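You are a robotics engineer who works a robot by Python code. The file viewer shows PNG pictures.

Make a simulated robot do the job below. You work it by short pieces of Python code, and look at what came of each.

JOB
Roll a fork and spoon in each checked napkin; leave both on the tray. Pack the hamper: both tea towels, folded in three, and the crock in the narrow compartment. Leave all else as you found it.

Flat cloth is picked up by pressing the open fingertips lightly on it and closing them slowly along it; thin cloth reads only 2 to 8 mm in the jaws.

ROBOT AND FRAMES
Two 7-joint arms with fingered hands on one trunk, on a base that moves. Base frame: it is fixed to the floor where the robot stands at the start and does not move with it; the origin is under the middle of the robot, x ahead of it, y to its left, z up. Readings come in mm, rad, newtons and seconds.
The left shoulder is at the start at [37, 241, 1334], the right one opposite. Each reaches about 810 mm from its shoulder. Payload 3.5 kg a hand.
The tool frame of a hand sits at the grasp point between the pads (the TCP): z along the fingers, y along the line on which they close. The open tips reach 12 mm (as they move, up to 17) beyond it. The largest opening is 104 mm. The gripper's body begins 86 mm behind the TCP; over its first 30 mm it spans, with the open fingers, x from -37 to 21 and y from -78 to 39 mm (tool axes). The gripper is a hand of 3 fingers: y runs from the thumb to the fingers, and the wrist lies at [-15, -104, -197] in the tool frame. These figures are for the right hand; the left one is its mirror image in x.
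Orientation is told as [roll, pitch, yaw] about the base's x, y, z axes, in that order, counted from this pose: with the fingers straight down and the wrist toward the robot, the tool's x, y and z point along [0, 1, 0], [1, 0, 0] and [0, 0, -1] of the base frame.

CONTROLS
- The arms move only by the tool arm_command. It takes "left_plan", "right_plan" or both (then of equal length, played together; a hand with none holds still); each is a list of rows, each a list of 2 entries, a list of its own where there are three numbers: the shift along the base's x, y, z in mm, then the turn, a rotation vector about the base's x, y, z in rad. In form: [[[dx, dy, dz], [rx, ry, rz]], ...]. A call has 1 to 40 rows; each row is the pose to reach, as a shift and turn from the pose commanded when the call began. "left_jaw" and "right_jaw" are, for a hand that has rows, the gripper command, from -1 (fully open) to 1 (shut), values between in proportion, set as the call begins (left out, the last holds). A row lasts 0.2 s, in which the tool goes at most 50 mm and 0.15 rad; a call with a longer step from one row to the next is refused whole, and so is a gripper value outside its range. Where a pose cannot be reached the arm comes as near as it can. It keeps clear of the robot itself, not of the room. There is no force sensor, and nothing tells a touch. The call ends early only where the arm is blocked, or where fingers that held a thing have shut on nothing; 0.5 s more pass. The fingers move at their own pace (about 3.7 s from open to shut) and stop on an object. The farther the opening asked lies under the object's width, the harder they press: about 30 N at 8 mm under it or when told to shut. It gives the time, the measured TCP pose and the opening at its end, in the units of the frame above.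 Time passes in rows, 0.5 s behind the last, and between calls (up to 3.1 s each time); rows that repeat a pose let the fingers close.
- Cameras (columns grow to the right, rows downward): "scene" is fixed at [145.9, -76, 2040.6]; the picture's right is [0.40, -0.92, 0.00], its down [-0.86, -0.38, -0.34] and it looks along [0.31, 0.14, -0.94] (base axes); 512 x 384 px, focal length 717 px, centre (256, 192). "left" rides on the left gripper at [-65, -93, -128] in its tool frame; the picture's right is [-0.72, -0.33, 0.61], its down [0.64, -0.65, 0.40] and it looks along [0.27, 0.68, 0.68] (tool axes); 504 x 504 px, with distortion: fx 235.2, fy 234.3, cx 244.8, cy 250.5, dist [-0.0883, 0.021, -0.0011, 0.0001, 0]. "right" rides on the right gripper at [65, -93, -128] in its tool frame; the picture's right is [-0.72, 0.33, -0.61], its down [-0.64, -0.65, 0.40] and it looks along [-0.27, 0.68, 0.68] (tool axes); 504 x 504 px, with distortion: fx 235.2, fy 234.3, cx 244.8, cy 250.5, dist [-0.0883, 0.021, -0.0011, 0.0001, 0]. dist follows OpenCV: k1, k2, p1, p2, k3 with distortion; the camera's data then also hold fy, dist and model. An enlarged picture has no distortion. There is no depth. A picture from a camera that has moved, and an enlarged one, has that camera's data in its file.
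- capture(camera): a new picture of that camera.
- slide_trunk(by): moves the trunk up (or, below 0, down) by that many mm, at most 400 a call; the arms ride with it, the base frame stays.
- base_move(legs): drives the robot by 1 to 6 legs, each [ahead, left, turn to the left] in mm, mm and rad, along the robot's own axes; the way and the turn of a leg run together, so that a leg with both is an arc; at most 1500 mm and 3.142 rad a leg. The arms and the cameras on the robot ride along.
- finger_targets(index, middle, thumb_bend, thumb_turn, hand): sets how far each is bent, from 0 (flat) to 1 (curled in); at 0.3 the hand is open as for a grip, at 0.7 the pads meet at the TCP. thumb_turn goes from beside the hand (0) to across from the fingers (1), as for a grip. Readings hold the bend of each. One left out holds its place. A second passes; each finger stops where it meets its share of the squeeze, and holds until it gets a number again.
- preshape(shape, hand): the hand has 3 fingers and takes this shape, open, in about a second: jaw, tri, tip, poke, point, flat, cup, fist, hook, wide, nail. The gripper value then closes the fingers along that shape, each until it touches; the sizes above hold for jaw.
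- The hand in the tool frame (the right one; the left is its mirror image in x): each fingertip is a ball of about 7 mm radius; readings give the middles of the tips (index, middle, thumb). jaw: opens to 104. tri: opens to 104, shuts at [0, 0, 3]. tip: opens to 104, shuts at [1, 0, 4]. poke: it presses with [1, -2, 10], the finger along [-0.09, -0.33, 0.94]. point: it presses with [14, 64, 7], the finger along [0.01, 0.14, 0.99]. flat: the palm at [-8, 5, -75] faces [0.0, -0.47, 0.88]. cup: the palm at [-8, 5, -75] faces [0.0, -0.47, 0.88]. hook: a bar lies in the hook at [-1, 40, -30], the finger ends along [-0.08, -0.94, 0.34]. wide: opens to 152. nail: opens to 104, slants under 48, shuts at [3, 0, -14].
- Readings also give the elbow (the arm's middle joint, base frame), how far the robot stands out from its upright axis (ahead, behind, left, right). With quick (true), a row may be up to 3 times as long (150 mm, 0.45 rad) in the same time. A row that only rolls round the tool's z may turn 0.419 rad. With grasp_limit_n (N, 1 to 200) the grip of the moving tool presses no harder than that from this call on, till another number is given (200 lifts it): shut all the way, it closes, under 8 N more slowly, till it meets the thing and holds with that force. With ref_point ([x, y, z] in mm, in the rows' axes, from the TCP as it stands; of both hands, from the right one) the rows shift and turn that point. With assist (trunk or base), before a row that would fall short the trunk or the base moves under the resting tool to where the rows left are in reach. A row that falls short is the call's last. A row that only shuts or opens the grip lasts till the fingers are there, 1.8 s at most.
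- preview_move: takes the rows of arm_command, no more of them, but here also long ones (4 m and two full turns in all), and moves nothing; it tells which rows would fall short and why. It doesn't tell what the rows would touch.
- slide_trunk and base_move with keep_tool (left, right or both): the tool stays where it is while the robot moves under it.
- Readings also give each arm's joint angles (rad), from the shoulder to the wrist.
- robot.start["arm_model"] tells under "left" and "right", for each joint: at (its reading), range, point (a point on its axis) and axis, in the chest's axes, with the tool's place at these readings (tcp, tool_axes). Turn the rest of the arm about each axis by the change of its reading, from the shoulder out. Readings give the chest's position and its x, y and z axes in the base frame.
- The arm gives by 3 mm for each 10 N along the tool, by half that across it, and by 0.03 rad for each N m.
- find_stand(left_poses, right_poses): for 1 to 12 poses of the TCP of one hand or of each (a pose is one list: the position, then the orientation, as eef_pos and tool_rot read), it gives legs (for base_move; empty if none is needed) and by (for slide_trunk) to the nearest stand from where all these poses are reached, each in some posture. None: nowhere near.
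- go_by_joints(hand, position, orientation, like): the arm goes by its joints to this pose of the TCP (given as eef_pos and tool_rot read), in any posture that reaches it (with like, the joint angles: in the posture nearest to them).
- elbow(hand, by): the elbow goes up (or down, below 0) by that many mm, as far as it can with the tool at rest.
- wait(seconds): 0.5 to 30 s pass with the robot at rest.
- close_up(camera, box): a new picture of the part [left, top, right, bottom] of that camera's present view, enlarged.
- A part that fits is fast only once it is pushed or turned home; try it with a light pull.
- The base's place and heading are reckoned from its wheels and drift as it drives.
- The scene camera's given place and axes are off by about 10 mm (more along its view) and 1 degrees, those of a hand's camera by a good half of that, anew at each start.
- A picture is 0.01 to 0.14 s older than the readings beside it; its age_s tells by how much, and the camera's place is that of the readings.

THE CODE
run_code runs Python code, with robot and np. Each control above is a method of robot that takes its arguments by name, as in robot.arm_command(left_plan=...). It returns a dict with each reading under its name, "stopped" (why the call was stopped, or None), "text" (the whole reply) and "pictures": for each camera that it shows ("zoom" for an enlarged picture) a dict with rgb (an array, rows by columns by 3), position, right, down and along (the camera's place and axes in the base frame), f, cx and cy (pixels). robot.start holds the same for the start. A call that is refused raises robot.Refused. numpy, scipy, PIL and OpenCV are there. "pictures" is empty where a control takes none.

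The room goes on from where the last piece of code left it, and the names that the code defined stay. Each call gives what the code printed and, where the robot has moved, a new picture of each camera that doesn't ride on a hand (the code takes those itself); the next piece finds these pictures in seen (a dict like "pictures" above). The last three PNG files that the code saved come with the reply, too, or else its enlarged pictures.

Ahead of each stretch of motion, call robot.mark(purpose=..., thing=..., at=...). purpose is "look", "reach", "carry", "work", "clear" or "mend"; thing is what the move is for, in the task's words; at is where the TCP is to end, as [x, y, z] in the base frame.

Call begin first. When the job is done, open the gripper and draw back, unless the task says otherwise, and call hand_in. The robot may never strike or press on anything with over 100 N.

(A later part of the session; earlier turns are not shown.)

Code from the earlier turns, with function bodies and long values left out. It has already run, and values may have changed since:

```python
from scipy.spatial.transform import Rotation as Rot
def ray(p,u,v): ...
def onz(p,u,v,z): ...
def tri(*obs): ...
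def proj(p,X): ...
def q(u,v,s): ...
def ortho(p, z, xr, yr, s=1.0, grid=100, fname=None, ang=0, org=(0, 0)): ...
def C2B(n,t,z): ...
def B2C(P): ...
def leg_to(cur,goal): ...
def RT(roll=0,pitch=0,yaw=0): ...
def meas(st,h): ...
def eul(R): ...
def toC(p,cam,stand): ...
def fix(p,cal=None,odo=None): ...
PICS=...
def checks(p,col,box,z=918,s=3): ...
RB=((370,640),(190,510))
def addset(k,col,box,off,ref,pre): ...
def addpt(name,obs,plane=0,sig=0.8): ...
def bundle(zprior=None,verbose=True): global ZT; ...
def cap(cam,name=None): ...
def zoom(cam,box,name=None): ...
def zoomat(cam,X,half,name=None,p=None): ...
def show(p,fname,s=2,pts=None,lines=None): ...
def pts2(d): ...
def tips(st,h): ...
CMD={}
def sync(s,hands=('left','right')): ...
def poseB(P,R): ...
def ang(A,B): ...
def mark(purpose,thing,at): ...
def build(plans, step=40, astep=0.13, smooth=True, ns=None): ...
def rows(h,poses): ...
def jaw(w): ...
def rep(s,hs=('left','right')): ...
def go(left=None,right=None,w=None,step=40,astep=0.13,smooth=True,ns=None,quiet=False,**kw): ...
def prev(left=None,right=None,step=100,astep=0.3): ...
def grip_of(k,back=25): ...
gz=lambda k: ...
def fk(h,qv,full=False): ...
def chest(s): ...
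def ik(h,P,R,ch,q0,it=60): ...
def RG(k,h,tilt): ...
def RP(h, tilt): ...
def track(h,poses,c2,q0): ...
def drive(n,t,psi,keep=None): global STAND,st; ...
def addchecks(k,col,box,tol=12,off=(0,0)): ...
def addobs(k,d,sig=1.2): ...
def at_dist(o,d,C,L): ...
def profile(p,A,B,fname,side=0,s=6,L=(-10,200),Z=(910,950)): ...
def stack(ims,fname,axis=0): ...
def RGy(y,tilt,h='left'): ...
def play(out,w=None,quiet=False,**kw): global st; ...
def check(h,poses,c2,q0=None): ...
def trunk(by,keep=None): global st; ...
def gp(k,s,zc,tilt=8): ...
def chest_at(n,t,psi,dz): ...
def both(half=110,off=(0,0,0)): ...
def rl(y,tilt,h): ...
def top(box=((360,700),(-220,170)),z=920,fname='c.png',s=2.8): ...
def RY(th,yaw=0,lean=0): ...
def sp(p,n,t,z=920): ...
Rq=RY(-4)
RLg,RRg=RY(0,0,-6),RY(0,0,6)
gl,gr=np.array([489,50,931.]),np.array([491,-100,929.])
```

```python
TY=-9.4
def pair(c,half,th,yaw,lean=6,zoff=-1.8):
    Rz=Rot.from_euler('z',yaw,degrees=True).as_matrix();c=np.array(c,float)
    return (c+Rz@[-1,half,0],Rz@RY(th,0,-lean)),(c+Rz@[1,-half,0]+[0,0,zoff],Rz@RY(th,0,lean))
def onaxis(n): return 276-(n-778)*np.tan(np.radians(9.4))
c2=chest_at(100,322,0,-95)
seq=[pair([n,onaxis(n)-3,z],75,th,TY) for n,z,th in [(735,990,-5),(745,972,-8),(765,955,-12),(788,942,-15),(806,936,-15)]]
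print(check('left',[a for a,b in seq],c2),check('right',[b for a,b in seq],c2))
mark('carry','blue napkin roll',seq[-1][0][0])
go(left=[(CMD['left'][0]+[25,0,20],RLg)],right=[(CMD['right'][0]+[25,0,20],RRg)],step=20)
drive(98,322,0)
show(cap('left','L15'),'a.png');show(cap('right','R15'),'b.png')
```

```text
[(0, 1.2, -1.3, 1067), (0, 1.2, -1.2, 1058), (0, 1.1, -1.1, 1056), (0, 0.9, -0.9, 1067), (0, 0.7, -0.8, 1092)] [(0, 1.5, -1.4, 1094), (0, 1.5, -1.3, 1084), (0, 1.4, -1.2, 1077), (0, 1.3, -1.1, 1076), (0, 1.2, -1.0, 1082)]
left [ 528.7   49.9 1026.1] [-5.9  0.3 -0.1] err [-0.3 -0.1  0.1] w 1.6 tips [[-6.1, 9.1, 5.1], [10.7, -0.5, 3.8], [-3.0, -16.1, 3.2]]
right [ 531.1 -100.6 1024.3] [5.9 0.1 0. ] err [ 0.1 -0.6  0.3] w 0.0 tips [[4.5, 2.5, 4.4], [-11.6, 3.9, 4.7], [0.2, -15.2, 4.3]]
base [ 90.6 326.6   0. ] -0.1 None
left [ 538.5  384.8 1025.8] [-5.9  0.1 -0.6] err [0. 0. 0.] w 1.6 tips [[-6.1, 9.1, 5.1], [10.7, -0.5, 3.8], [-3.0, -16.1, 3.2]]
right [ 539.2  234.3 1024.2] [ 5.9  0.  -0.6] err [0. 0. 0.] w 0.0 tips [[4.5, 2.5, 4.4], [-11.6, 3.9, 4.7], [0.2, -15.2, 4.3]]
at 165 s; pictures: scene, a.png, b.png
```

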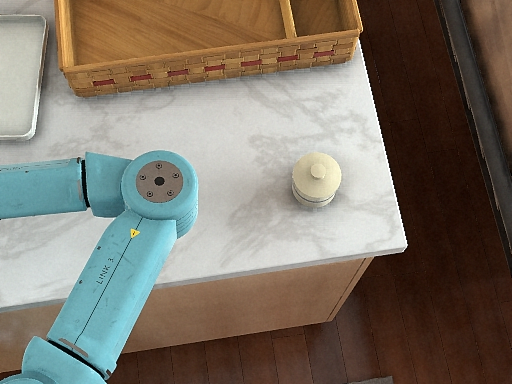

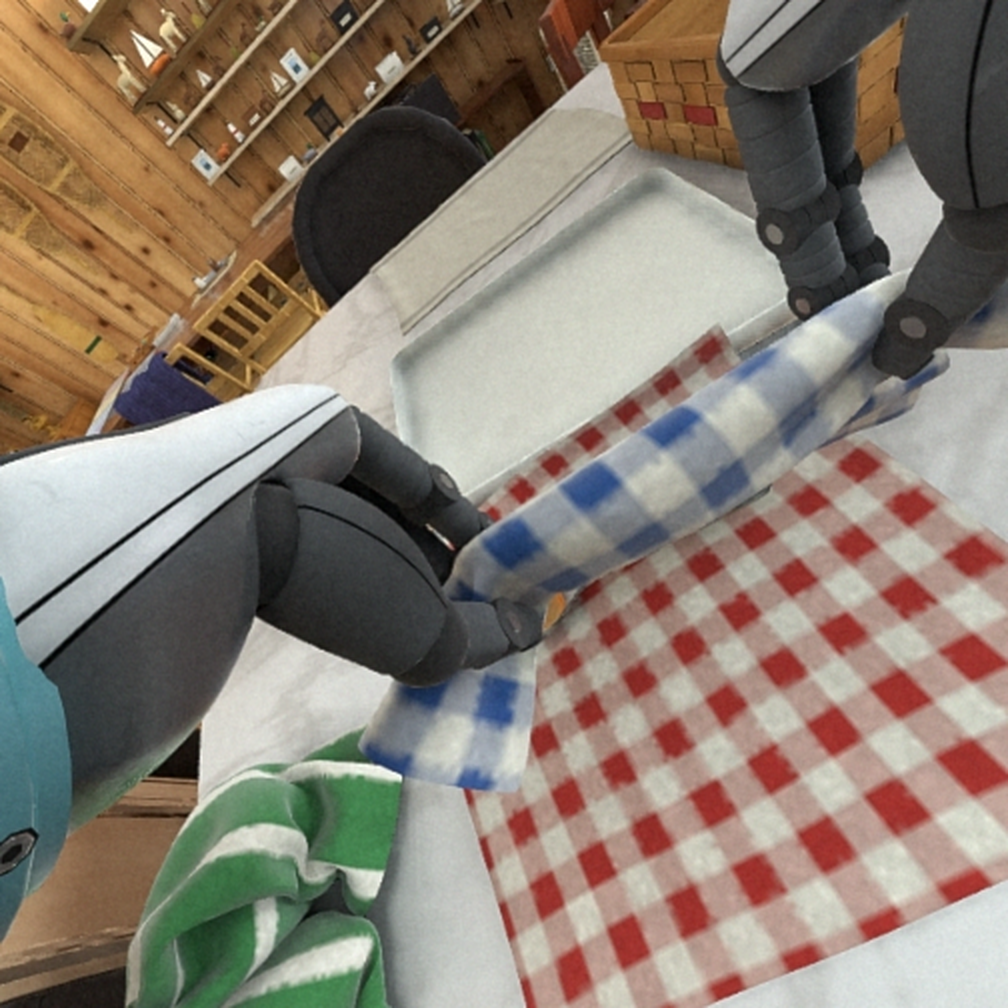

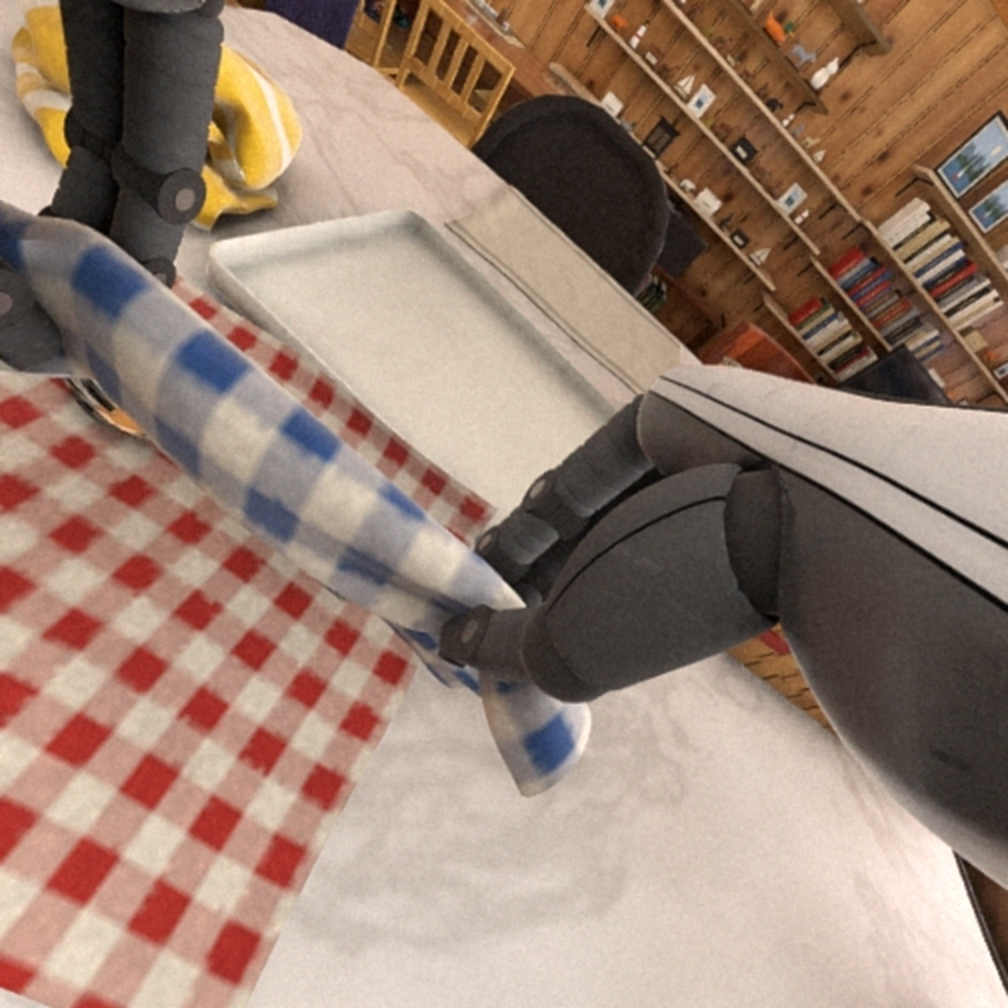

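```python
addchecks('L15','r',RB,9);addchecks('R15','r',RB,9)
bundle(zprior=916.0)
pl_,pr_=fix(PICS['L15']),fix(PICS['R15'])
print('FL',tri((pl_,*q(393,358,2)),(pr_,*q(410,211,2))),'FR',onz(pl_,*q(658,168,2),941),'NL',onz(pr_,*q(211,247,2),941),'NR',onz(fix(PICS['S1z']),*q(190,690,2),941))
print('red corner',tri((pl_,*q(718,324,2)),(pr_,*q(497,510,2))))
```

```text
L15 r 39 35 [-2.13   6.816] [0.205 0.185]
R15 r 27 27 [-0.749  6.007] [0.26  0.265]
rms
0.5242805849151181
n
618
z
916.0993612639014
+-
0.2878640214822662
{'left': array([-1.331, -0.687, -4.949, -0.006,  0.002,  0.004]), 'right': array([-0.379,  1.338,  8.124,  0.008,  0.01 ,  0.001]), 'scene': array([-2.842, -8.535, -4.45 ,  0.002,  0.007, -0.013])}
{0: array([-1.289,  7.374,  0.001]), 1: array([-0.167,  4.195,  0.006]), 2: array([-2.411,  5.327,  0.002]), 3: array([-2.869,  8.183, -0.002]), 4: array([0., 0., 0.])}
[0.349 0.343 0.452 0.001 0.001 0.001 0.479 0.429 0.561 0.001 0.002 0.001]
FL (array([889.899, 410.87 , 951.314]), [0.7, 0.7]) FR [854.204 115.051 941.   ] NL [693.159 454.646 941.   ] NR [639.548 144.186 941.   ]
red corner (array([651.531, 216.099, 948.423]), [0.4, 0.4])
at 165 s; pictures: none, as the robot has not moved
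```

```python
def onaxis(n): return 282-(n-775)*np.tan(np.radians(9.4))
seq=[pair([n,onaxis(n)-2,z],75,th,yw) for n,z,th,yw in [(640,1020,0,-5),(712,1000,-3,TY),(735,975,-6,TY),(760,956,-10,TY),(786,943,-14,TY),(808,937,-15,TY)]]
wl=[a for a,b in seq];wr=[b for a,b in seq]
r=prev(left=wl,right=wr)
if 'short' not in r['text']:
    go(left=wl,right=wr,step=[30,25,15,12,10,8])
    zl,zr=both(220,(0,0,0))
```

```text
7 rows: every row is in reach
left fingertips at the last pose, as now bent (base frame): [[509.0, 736.0, 935.0], [494.0, 748.0, 932.0], [485.0, 730.0, 930.0]]
right fingertips at the last pose, as now bent (base frame): [[560.0, 608.0, 932.0], [568.0, 593.0, 930.0], [547.0, 597.0, 928.0]]
left [819.3 348.6 937.4] [ -6.1 -14.8  -9.3] err [-0.  -0.   0.4] w 1.4 tips [[-6.1, 9.1, 5.1], [10.7, -0.5, 3.8], [-3.0, -16.1, 3.2]]
right [796.8 200.  936.7] [  5.9 -15.3  -9.3] err [ 0.  -0.4  1.5] w 0.0 tips [[4.5, 2.5, 4.4], [-11.6, 3.9, 4.7], [-0.6, -15.0, 3.4]]
at 170 s; pictures: scene, a.png, b.png
```

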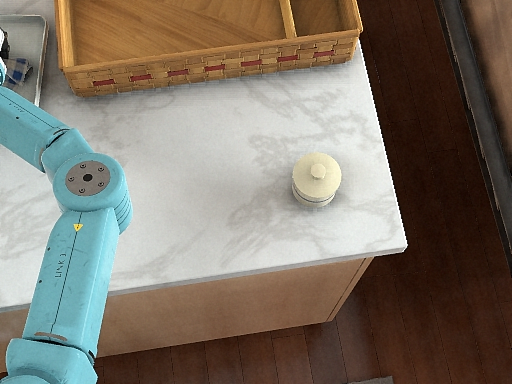

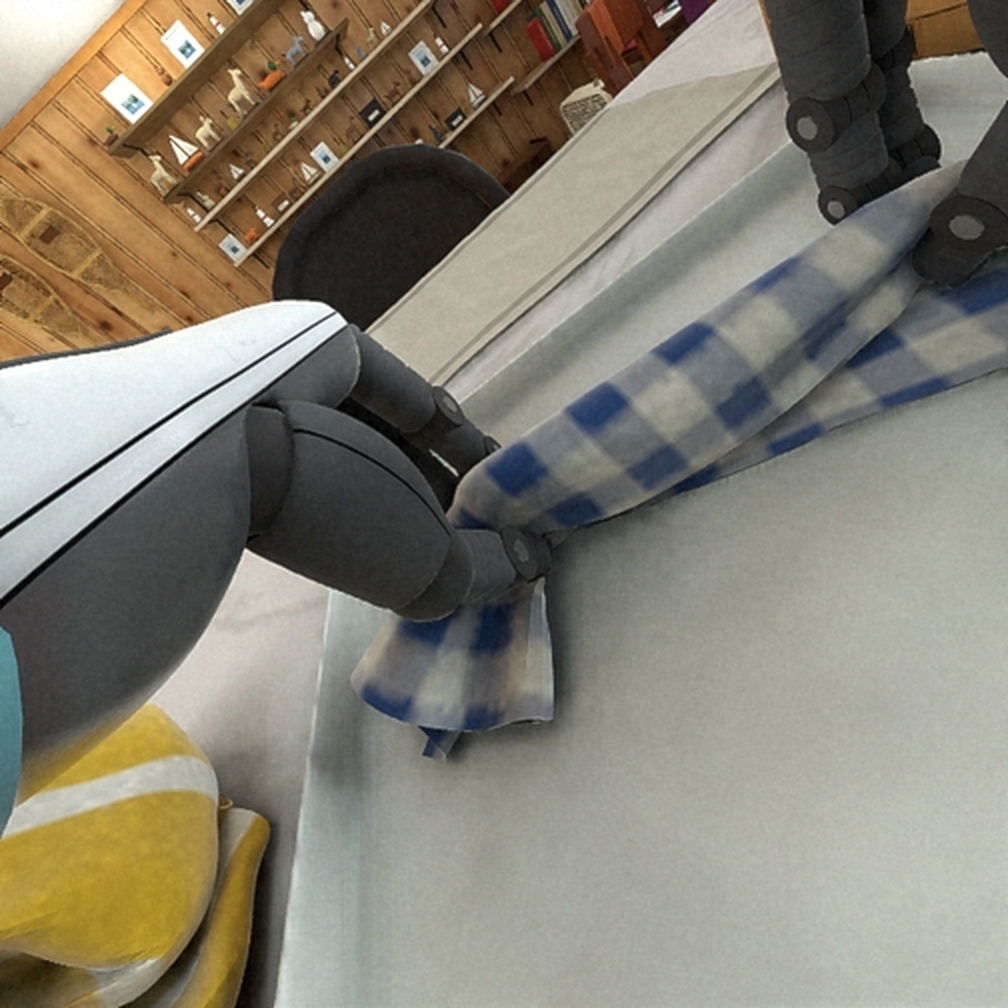

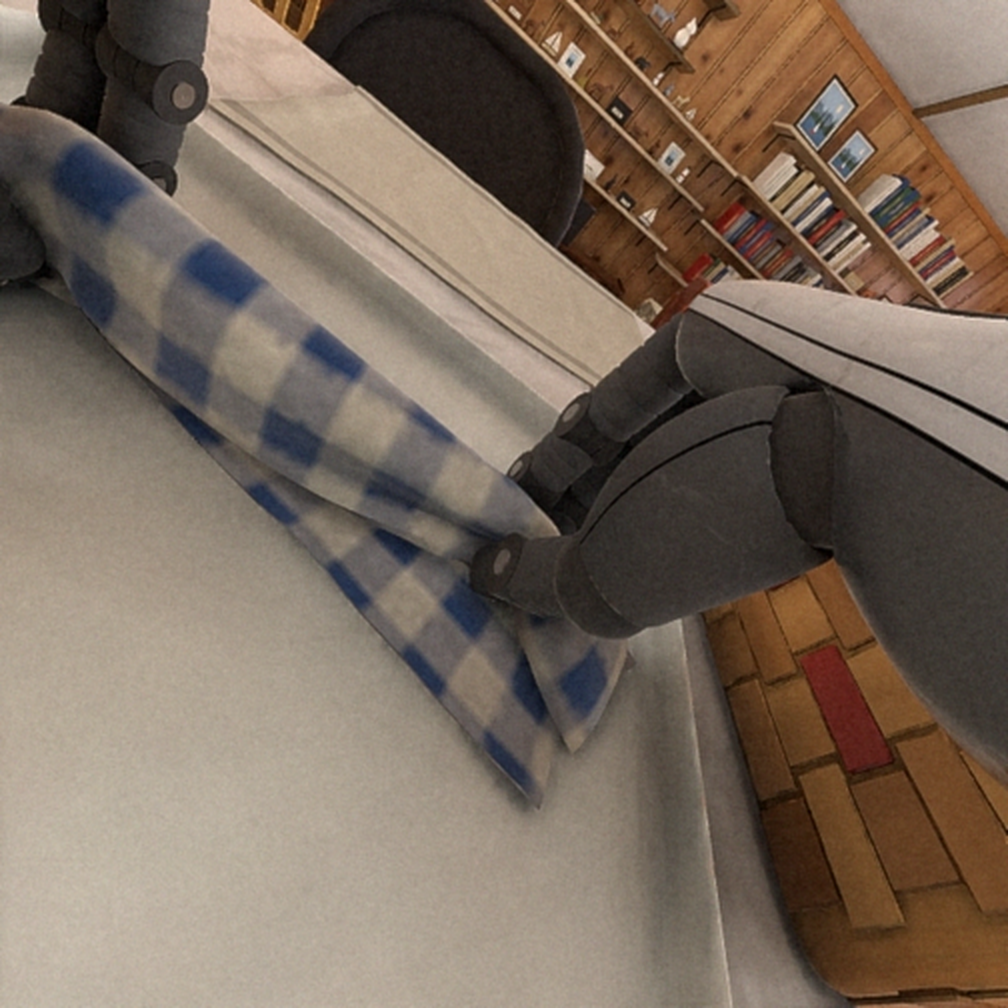

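```python
mark('clear','blue napkin roll',[770,355,1010])
seq=[pair([n,onaxis(n)-2,z],75,th,TY) for n,z,th in [(806,942,-16),(805,945,-16),(800,975,-14),(775,1010,-5)]]
go(left=[a for a,b in seq],right=[b for a,b in seq],w=56,ns=[4,6,0,0],step=[5,5,15,22])
zl,zr=both(230,(30,0,-70));show(zoom('scene',[0,10,130,107]),'c.png')
```

```text
left [ 785.9  353.8 1010.2] [-6.1 -4.8 -9.3] err [-0.4 -0.3  0.2] w 55.6 tips [[-6.2, 34.7, 4.3], [11.3, 35.1, 3.6], [0.0, -35.8, 3.3]]
right [ 763.3  205.6 1008. ] [ 6.  -4.9 -9.4] err [-0.4 -0.2 -0.2] w 56.7 tips [[5.8, 35.0, 3.6], [-11.3, 35.7, 3.7], [0.9, -36.7, 3.2]]
at 173 s; pictures: scene, a.png, b.png, c.png
```

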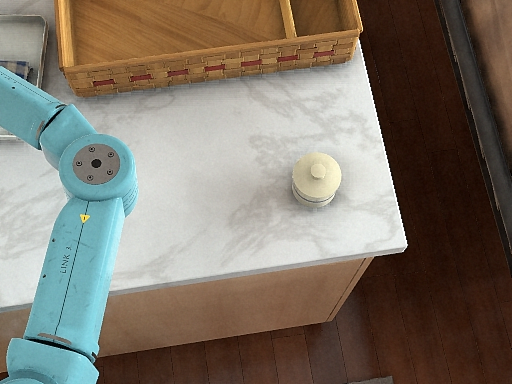

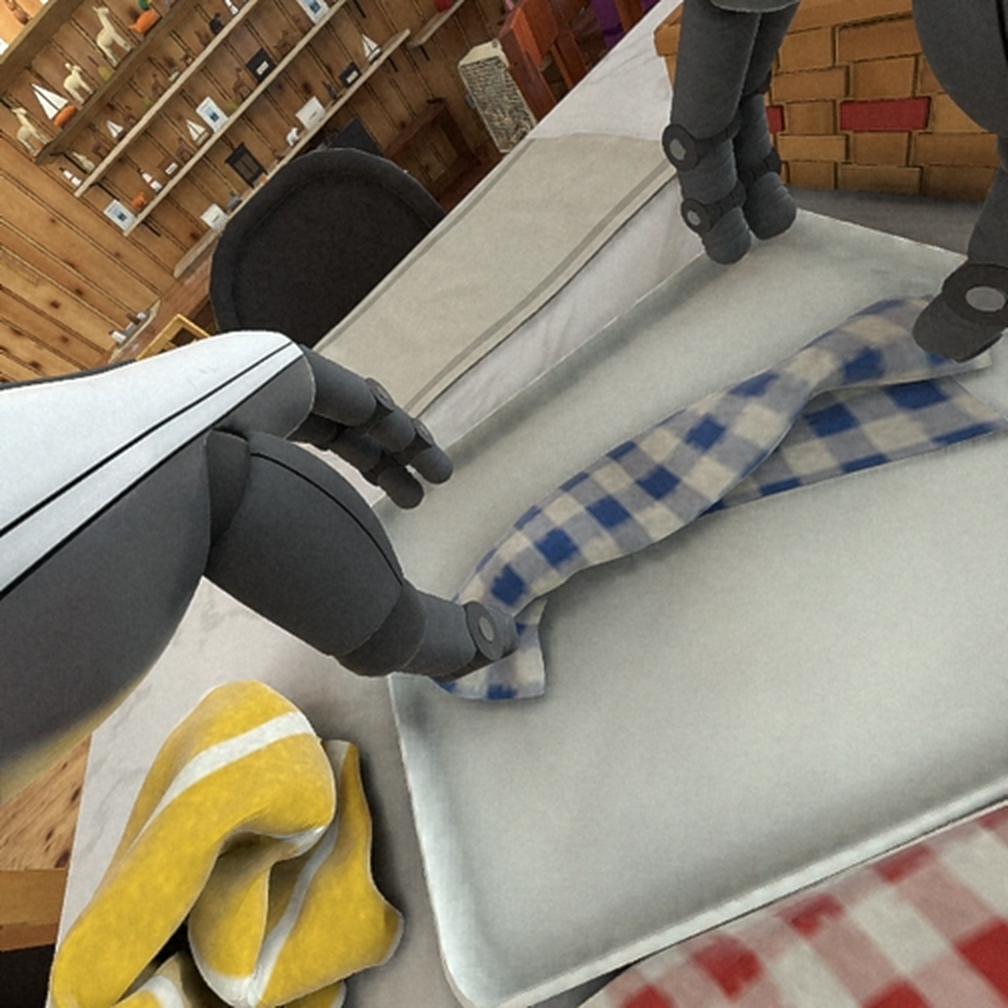

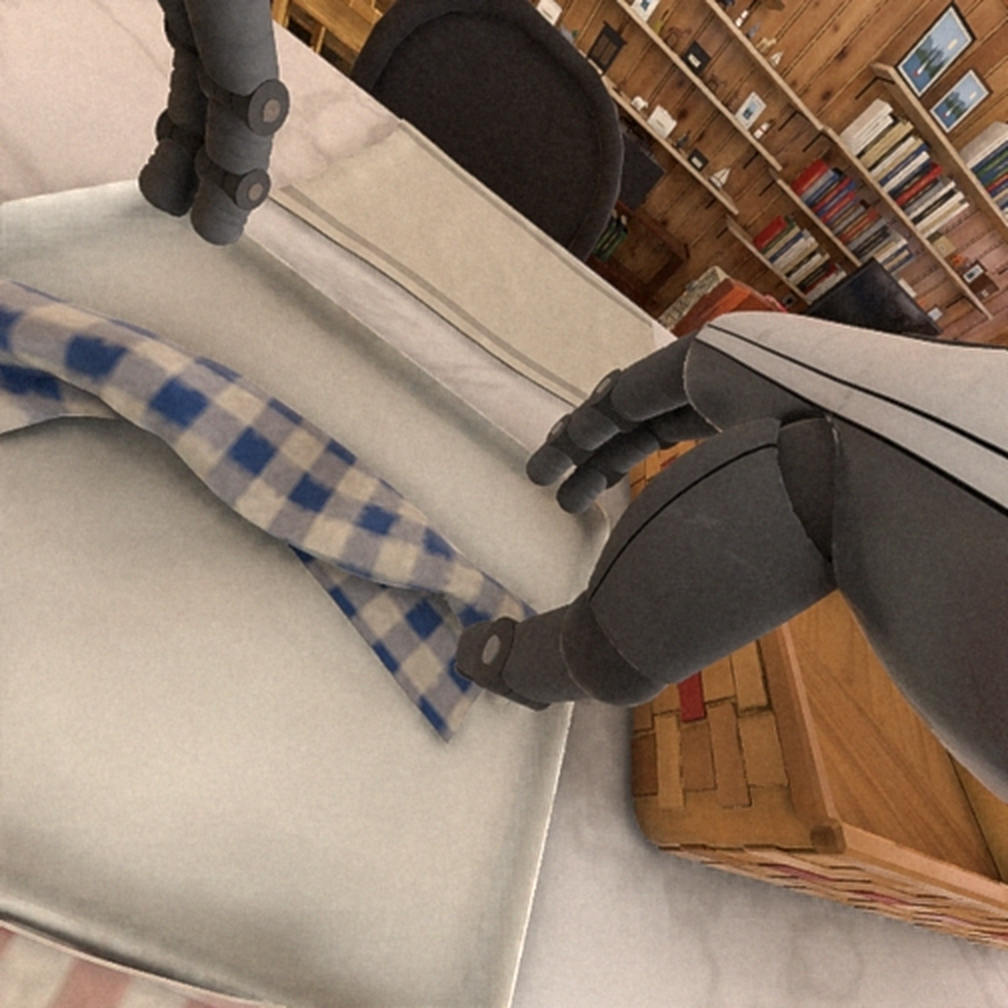

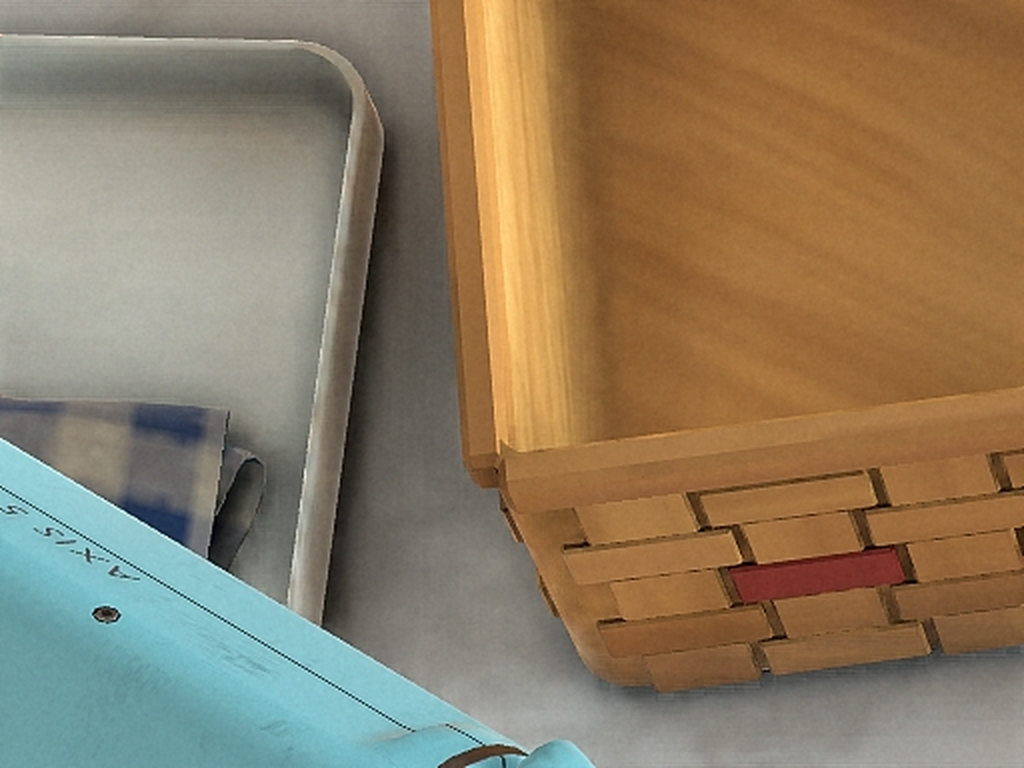

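```python
pl_,pr_=cap('left','L16'),cap('right','R16')
stack([ortho(zl,925,(700,900),(100,450),3,grid=50),ortho(zr,925,(700,900),(100,450),3,grid=50)],'a.png')
show(zoomat('left',[815,375,930],80),'b.png');show(zoomat('right',[785,170,930],80),'c.png')
```

```text
at 173 s; pictures: a.png, b.png, c.png
```

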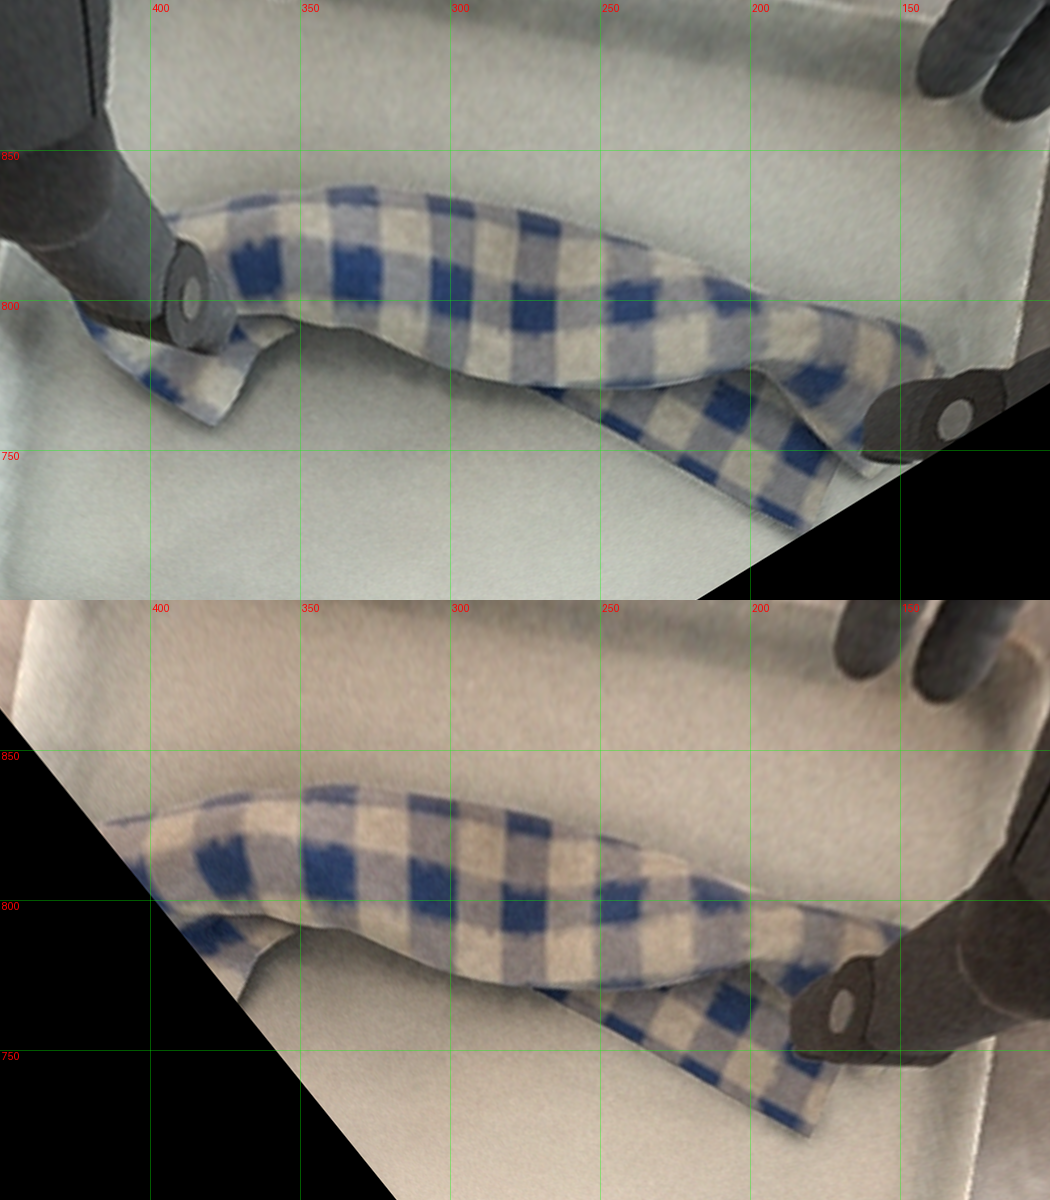

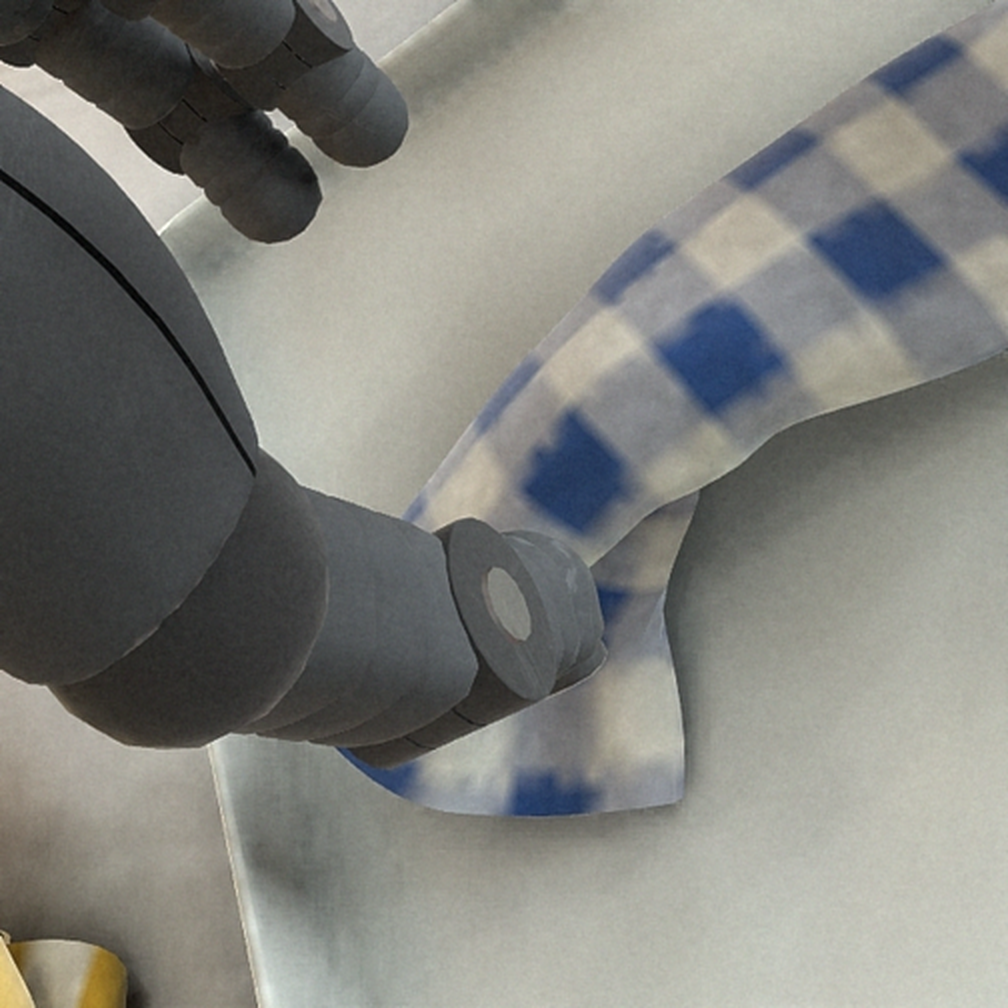

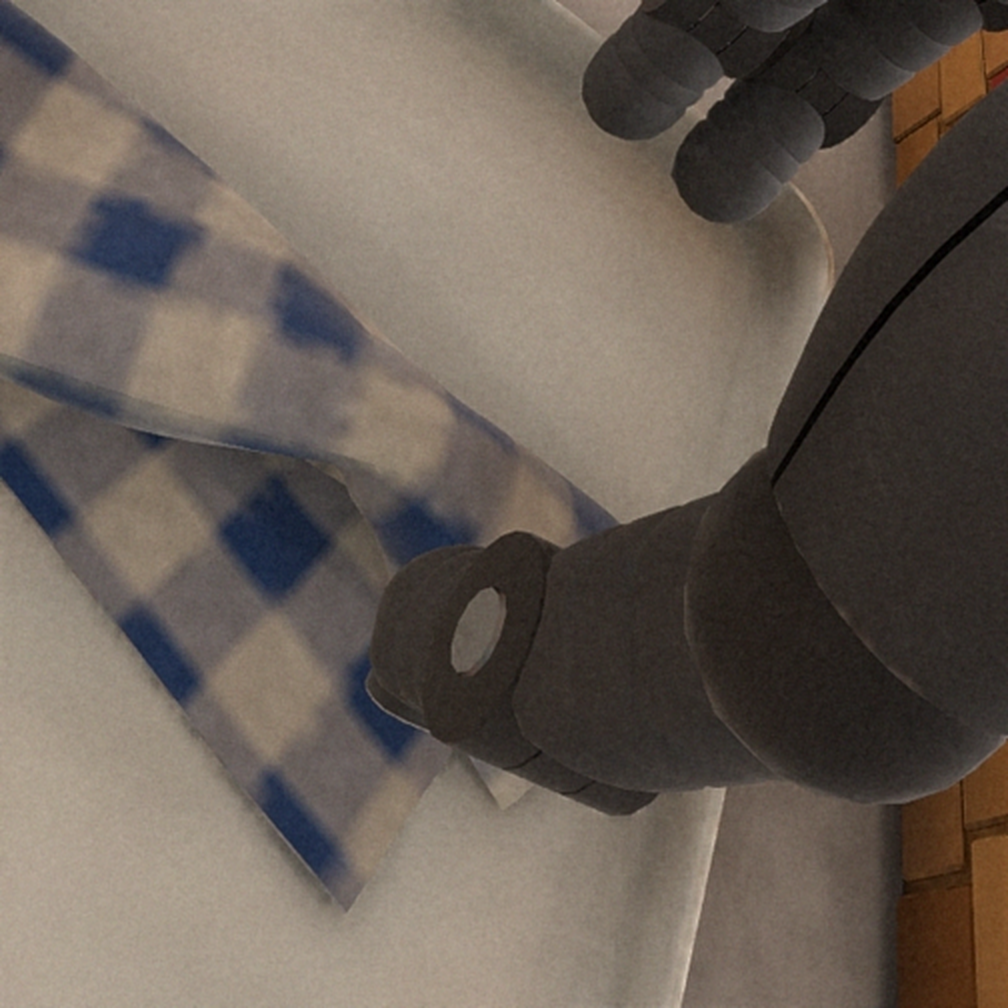

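```python
Rq=Rot.from_euler('z',TY,degrees=True).as_matrix()@RY(-15)
TO=np.array([0,-52,2.5])
def th(n,t,z): return (np.array([n,t,z])-Rq@TO,Rq)
wl=[th(742,383,955),th(742,383,929),th(762,381,929),th(785,378,930),th(779,379,945),th(750,380,975)]
wr=[th(729,186,955),th(729,186,924.8),th(746,183,924.8),th(765,180,926),th(760,181,945),th(730,186,975)]
r=prev(left=wl,right=wr)
if 'short' not in r['text']:
    mark('work','blue napkin roll',wl[3][0])
    go(left=wl,right=wr,w=90,step=[12,10,9,9,12,25],ns=[6,0,0,0,0,0])
    zl,zr=both(230,(0,0,-60));stack([ortho(zl,925,(700,900),(100,450),3,grid=50),ortho(zr,925,(700,900),(100,450),3,grid=50)],'c.png')
```

```text
6 rows: every row is in reach
left fingertips at the last pose, as now bent (base frame): [[502.0, 755.0, 996.0], [495.0, 771.0, 996.0], [436.0, 733.0, 979.0]]
right fingertips at the last pose, as now bent (base frame): [[586.0, 592.0, 996.0], [593.0, 577.0, 996.0], [525.0, 559.0, 979.0]]
left [798.8 372.1 990.9] [  0.2 -15.   -9.3] err [-0.1  0.2  0. ] w 90.5 tips [[-6.0, 52.1, 2.9], [10.6, 52.0, 4.2], [-0.1, -53.3, 3.1]]
right [778.5 177.8 990.6] [ -0.2 -14.9  -9.1] err [-0.4 -0.1 -0.3] w 89.6 tips [[5.9, 51.5, 4.1], [-10.9, 51.7, 4.0], [0.3, -52.6, 3.7]]
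at 178 s; pictures: scene, a.png, b.png, c.png
```

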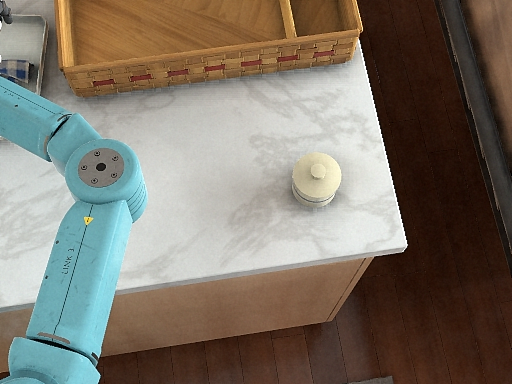

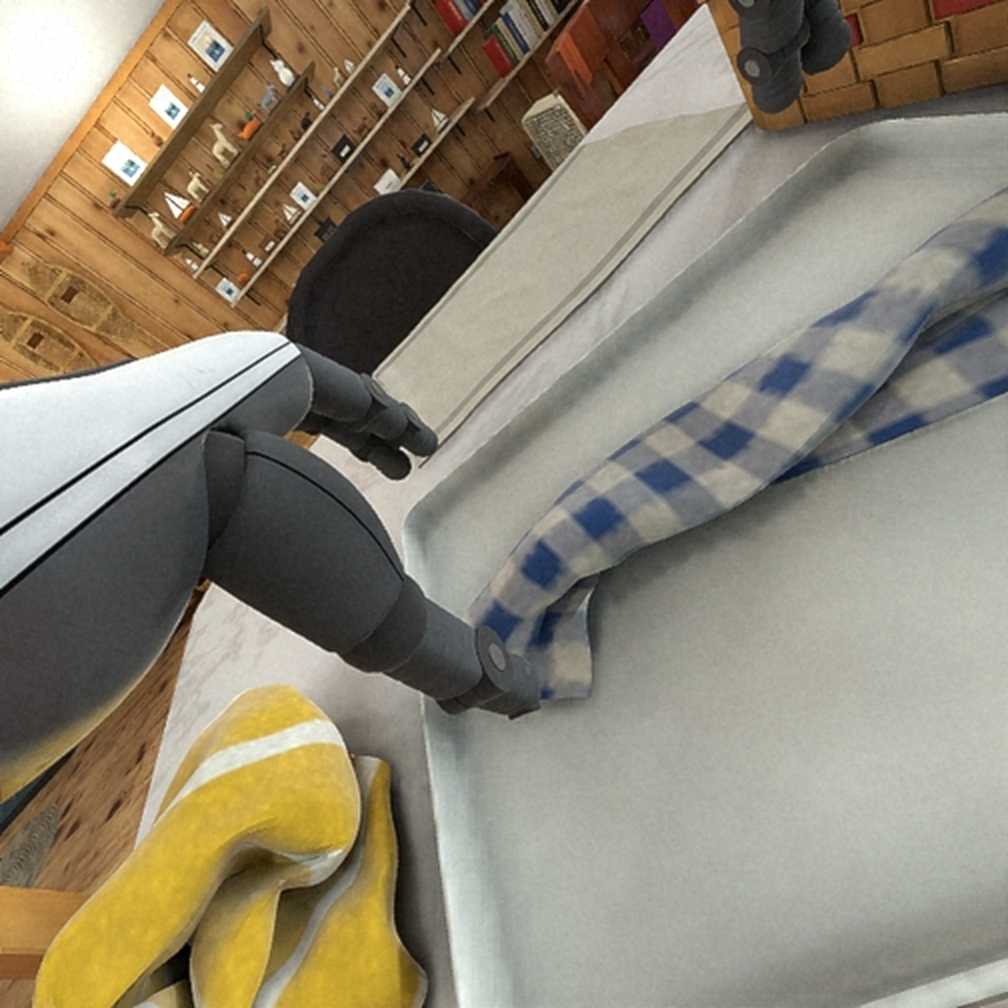

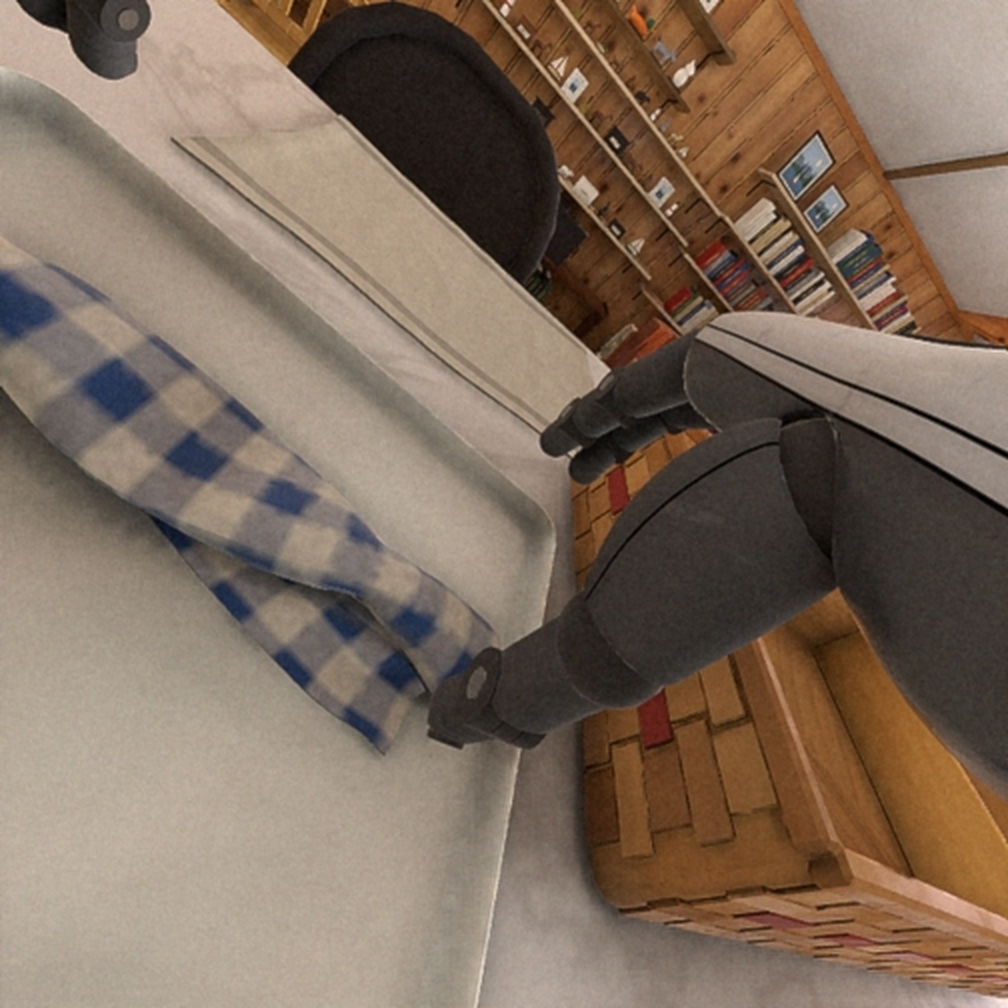

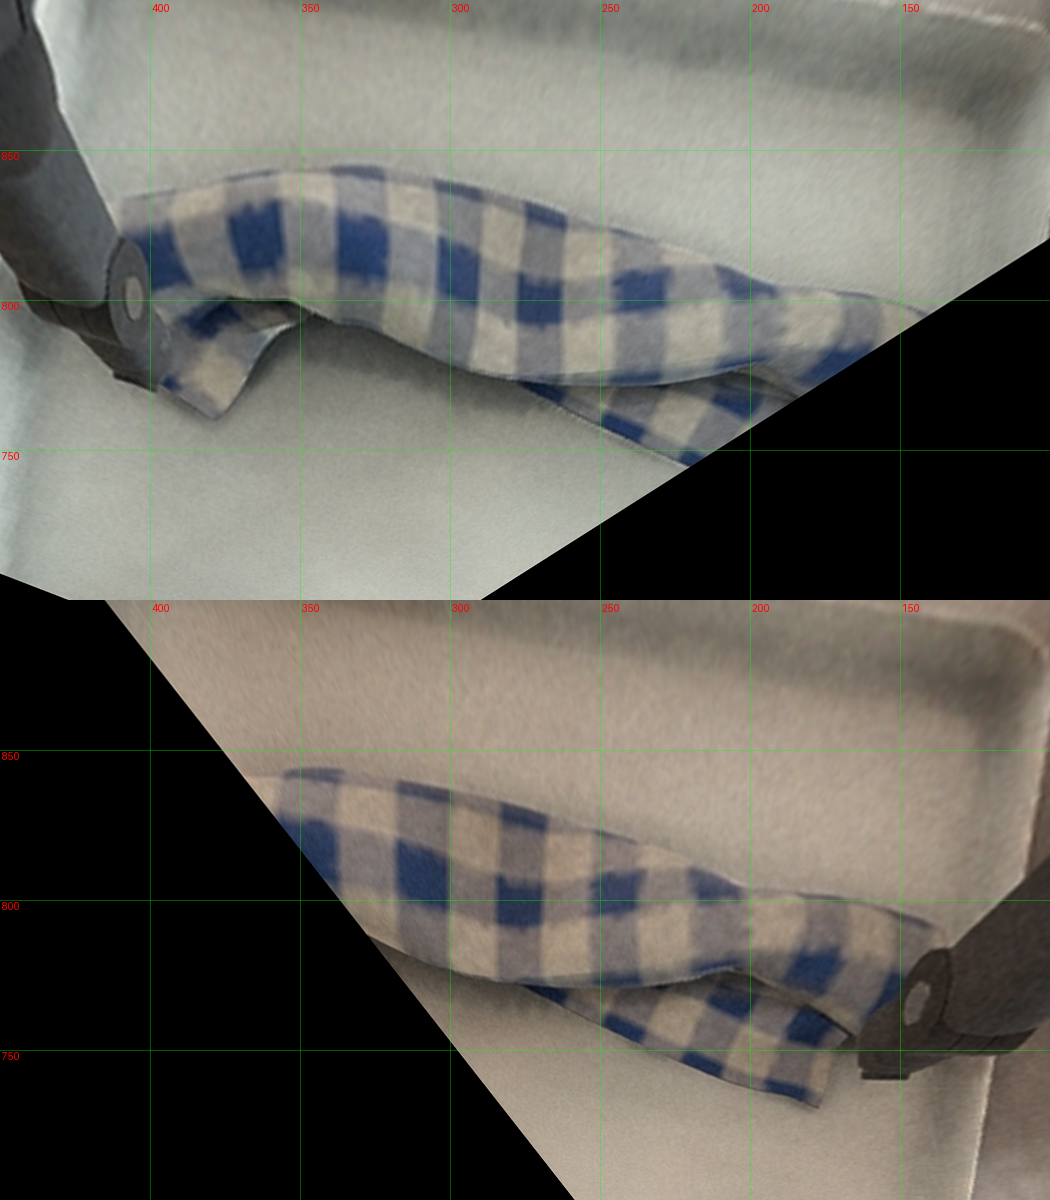

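```python
mark('reach','red napkin',[413,445,933])
trunk(50)
go(left=[([600,410,1010],RY(0)),([450,445,975],RY(18))],right=[([600,230,1010],RY(0)),([450,262,975],RY(18))],w=30,step=40)
pl_,pr_=cap('left','L17'),cap('right','R17')
ortho(pl_,917,(340,720),(150,560),2.5,grid=50,fname='a.png');ortho(pr_,917,(340,720),(150,560),2.5,grid=50,fname='b.png')
```

```text
[ 119.753  325.966 1290.1  ] 4.042706060404934 None
left [ 798.9  372.6 1039.7] [ -0.1 -14.9  -9.5] err [0. 0. 0.] w 90.5 tips [[-6.0, 52.1, 2.9], [10.6, 52.0, 4.2], [-0.1, -53.3, 3.1]]
right [ 779.   177.7 1040.5] [ -0.1 -15.   -9.4] err [0. 0. 0.] w 89.6 tips [[5.9, 51.5, 4.1], [-10.9, 51.7, 4.0], [0.3, -52.6, 3.7]]
left [449.4 444.3 976.7] [ 0.2 17.6  0.1] err [-0.6 -0.7  1.7] w 28.6 tips [[-6.0, 22.4, 4.0], [11.5, 21.8, 3.7], [0.0, -21.8, 4.0]]
right [449.2 262.  975.3] [ 0.2 17.8  0.1] err [-0.8  0.   0.3] w 29.4 tips [[5.7, 22.1, 4.1], [-11.4, 21.6, 4.3], [0.3, -22.9, 3.0]]
at 181 s; pictures: scene, a.png, b.png
```

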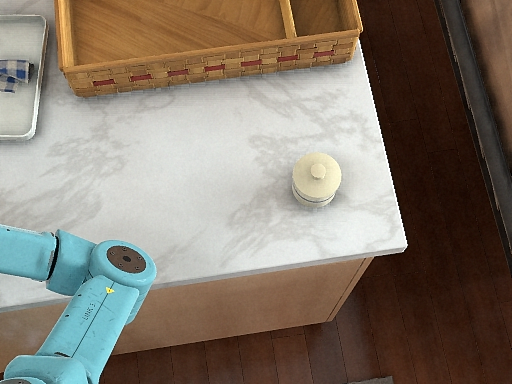

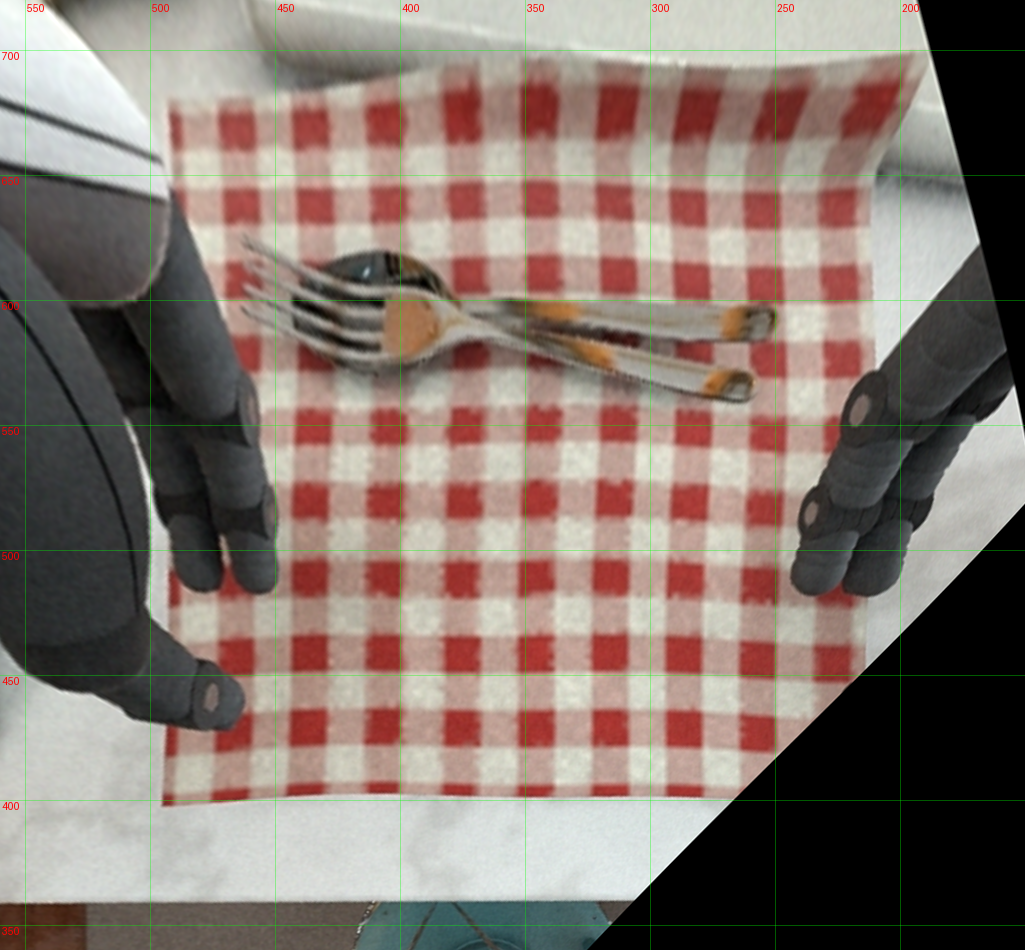

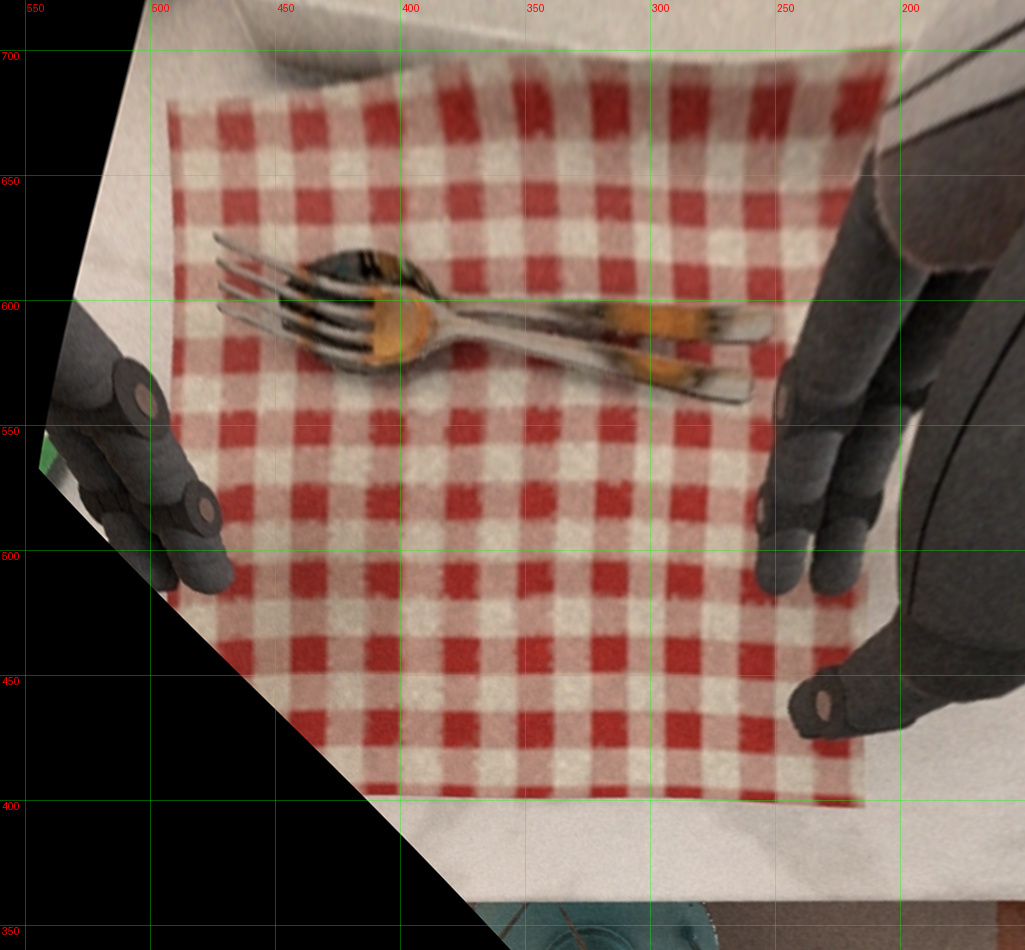

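```python
R20=RY(20)
wl=[([415,445,945],R20),([415,445,932.2],R20),([373,445,932.2],R20),([378,445,950],R20),([470,447,990],RY(10)),([590,450,975],RY(0))]
wr=[([415,262,945],R20),([415,262,930.5],R20),([373,262,930.5],R20),([378,262,950],R20),([470,260,990],RY(10)),([590,257,975],RY(0))]
r=prev(left=wl,right=wr)
if 'short' not in r['text']:
    go(left=wl[:2],right=wr[:2],step=[20,7])
    mark('work','red napkin',wl[2][0])
    go(left=wl[2:3],right=wr[2:3],step=10)
    mark('reach','red napkin',[612,450,926])
    go(left=wl[3:],right=wr[3:],step=[12,35,35])
    pl_,pr_=cap('left','L18'),cap('right','R18')
    show(pl_,'c.png');ortho(pl_,917,(400,720),(150,560),2.5,grid=50,fname='a.png');ortho(pr_,917,(400,720),(150,560),2.5,grid=50,fname='b.png')
```

```text
8 rows: every row is in reach
left fingertips at the last pose, as now bent (base frame): [[272.0, 705.0, 972.0], [263.0, 719.0, 972.0], [232.0, 686.0, 973.0]]
right fingertips at the last pose, as now bent (base frame): [[370.0, 554.0, 971.0], [379.0, 539.0, 971.0], [335.0, 524.0, 972.0]]
left [414.5 444.4 934. ] [ 0.2 19.8  0.1] err [-0.5 -0.6  1.8] w 28.6 tips [[-5.3, 20.6, 4.1], [11.5, 21.8, 3.7], [0.0, -21.8, 4.0]]
right [415.  261.9 932. ] [ 0.3 19.9 -0.1] err [ 0.  -0.1  1.5] w 29.4 tips [[5.3, 20.5, 2.9], [-11.4, 21.6, 4.3], [0.3, -22.9, 3.0]]
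left [372.5 444.7 934.1] [ 0.2 19.8  0.1] err [-0.5 -0.3  1.9] w 29.2 tips [[-6.0, 21.3, 4.5], [11.5, 21.8, 3.7], [-0.4, -23.6, 3.5]]
right [373.9 262.4 932.5] [ 0.5 19.6  0. ] err [0.9 0.4 2. ] w 29.7 tips [[5.9, 22.2, 4.6], [-11.4, 21.6, 4.3], [0.3, -22.9, 3.0]]
left [589.6 449.8 976.8] [ 0.1 -0.1 -0.1] err [-0.4 -0.2  1.8] w 29.2 tips [[-6.0, 21.3, 4.5], [11.5, 21.8, 3.7], [-0.4, -23.6, 3.5]]
right [590.1 257.  975.4] [0.  0.1 0. ] err [ 0.1 -0.   0.4] w 28.1 tips [[6.6, 21.6, 4.4], [-11.4, 21.6, 4.3], [0.3, -22.9, 3.0]]
at 187 s; pictures: scene, c.png, a.png, b.png
```

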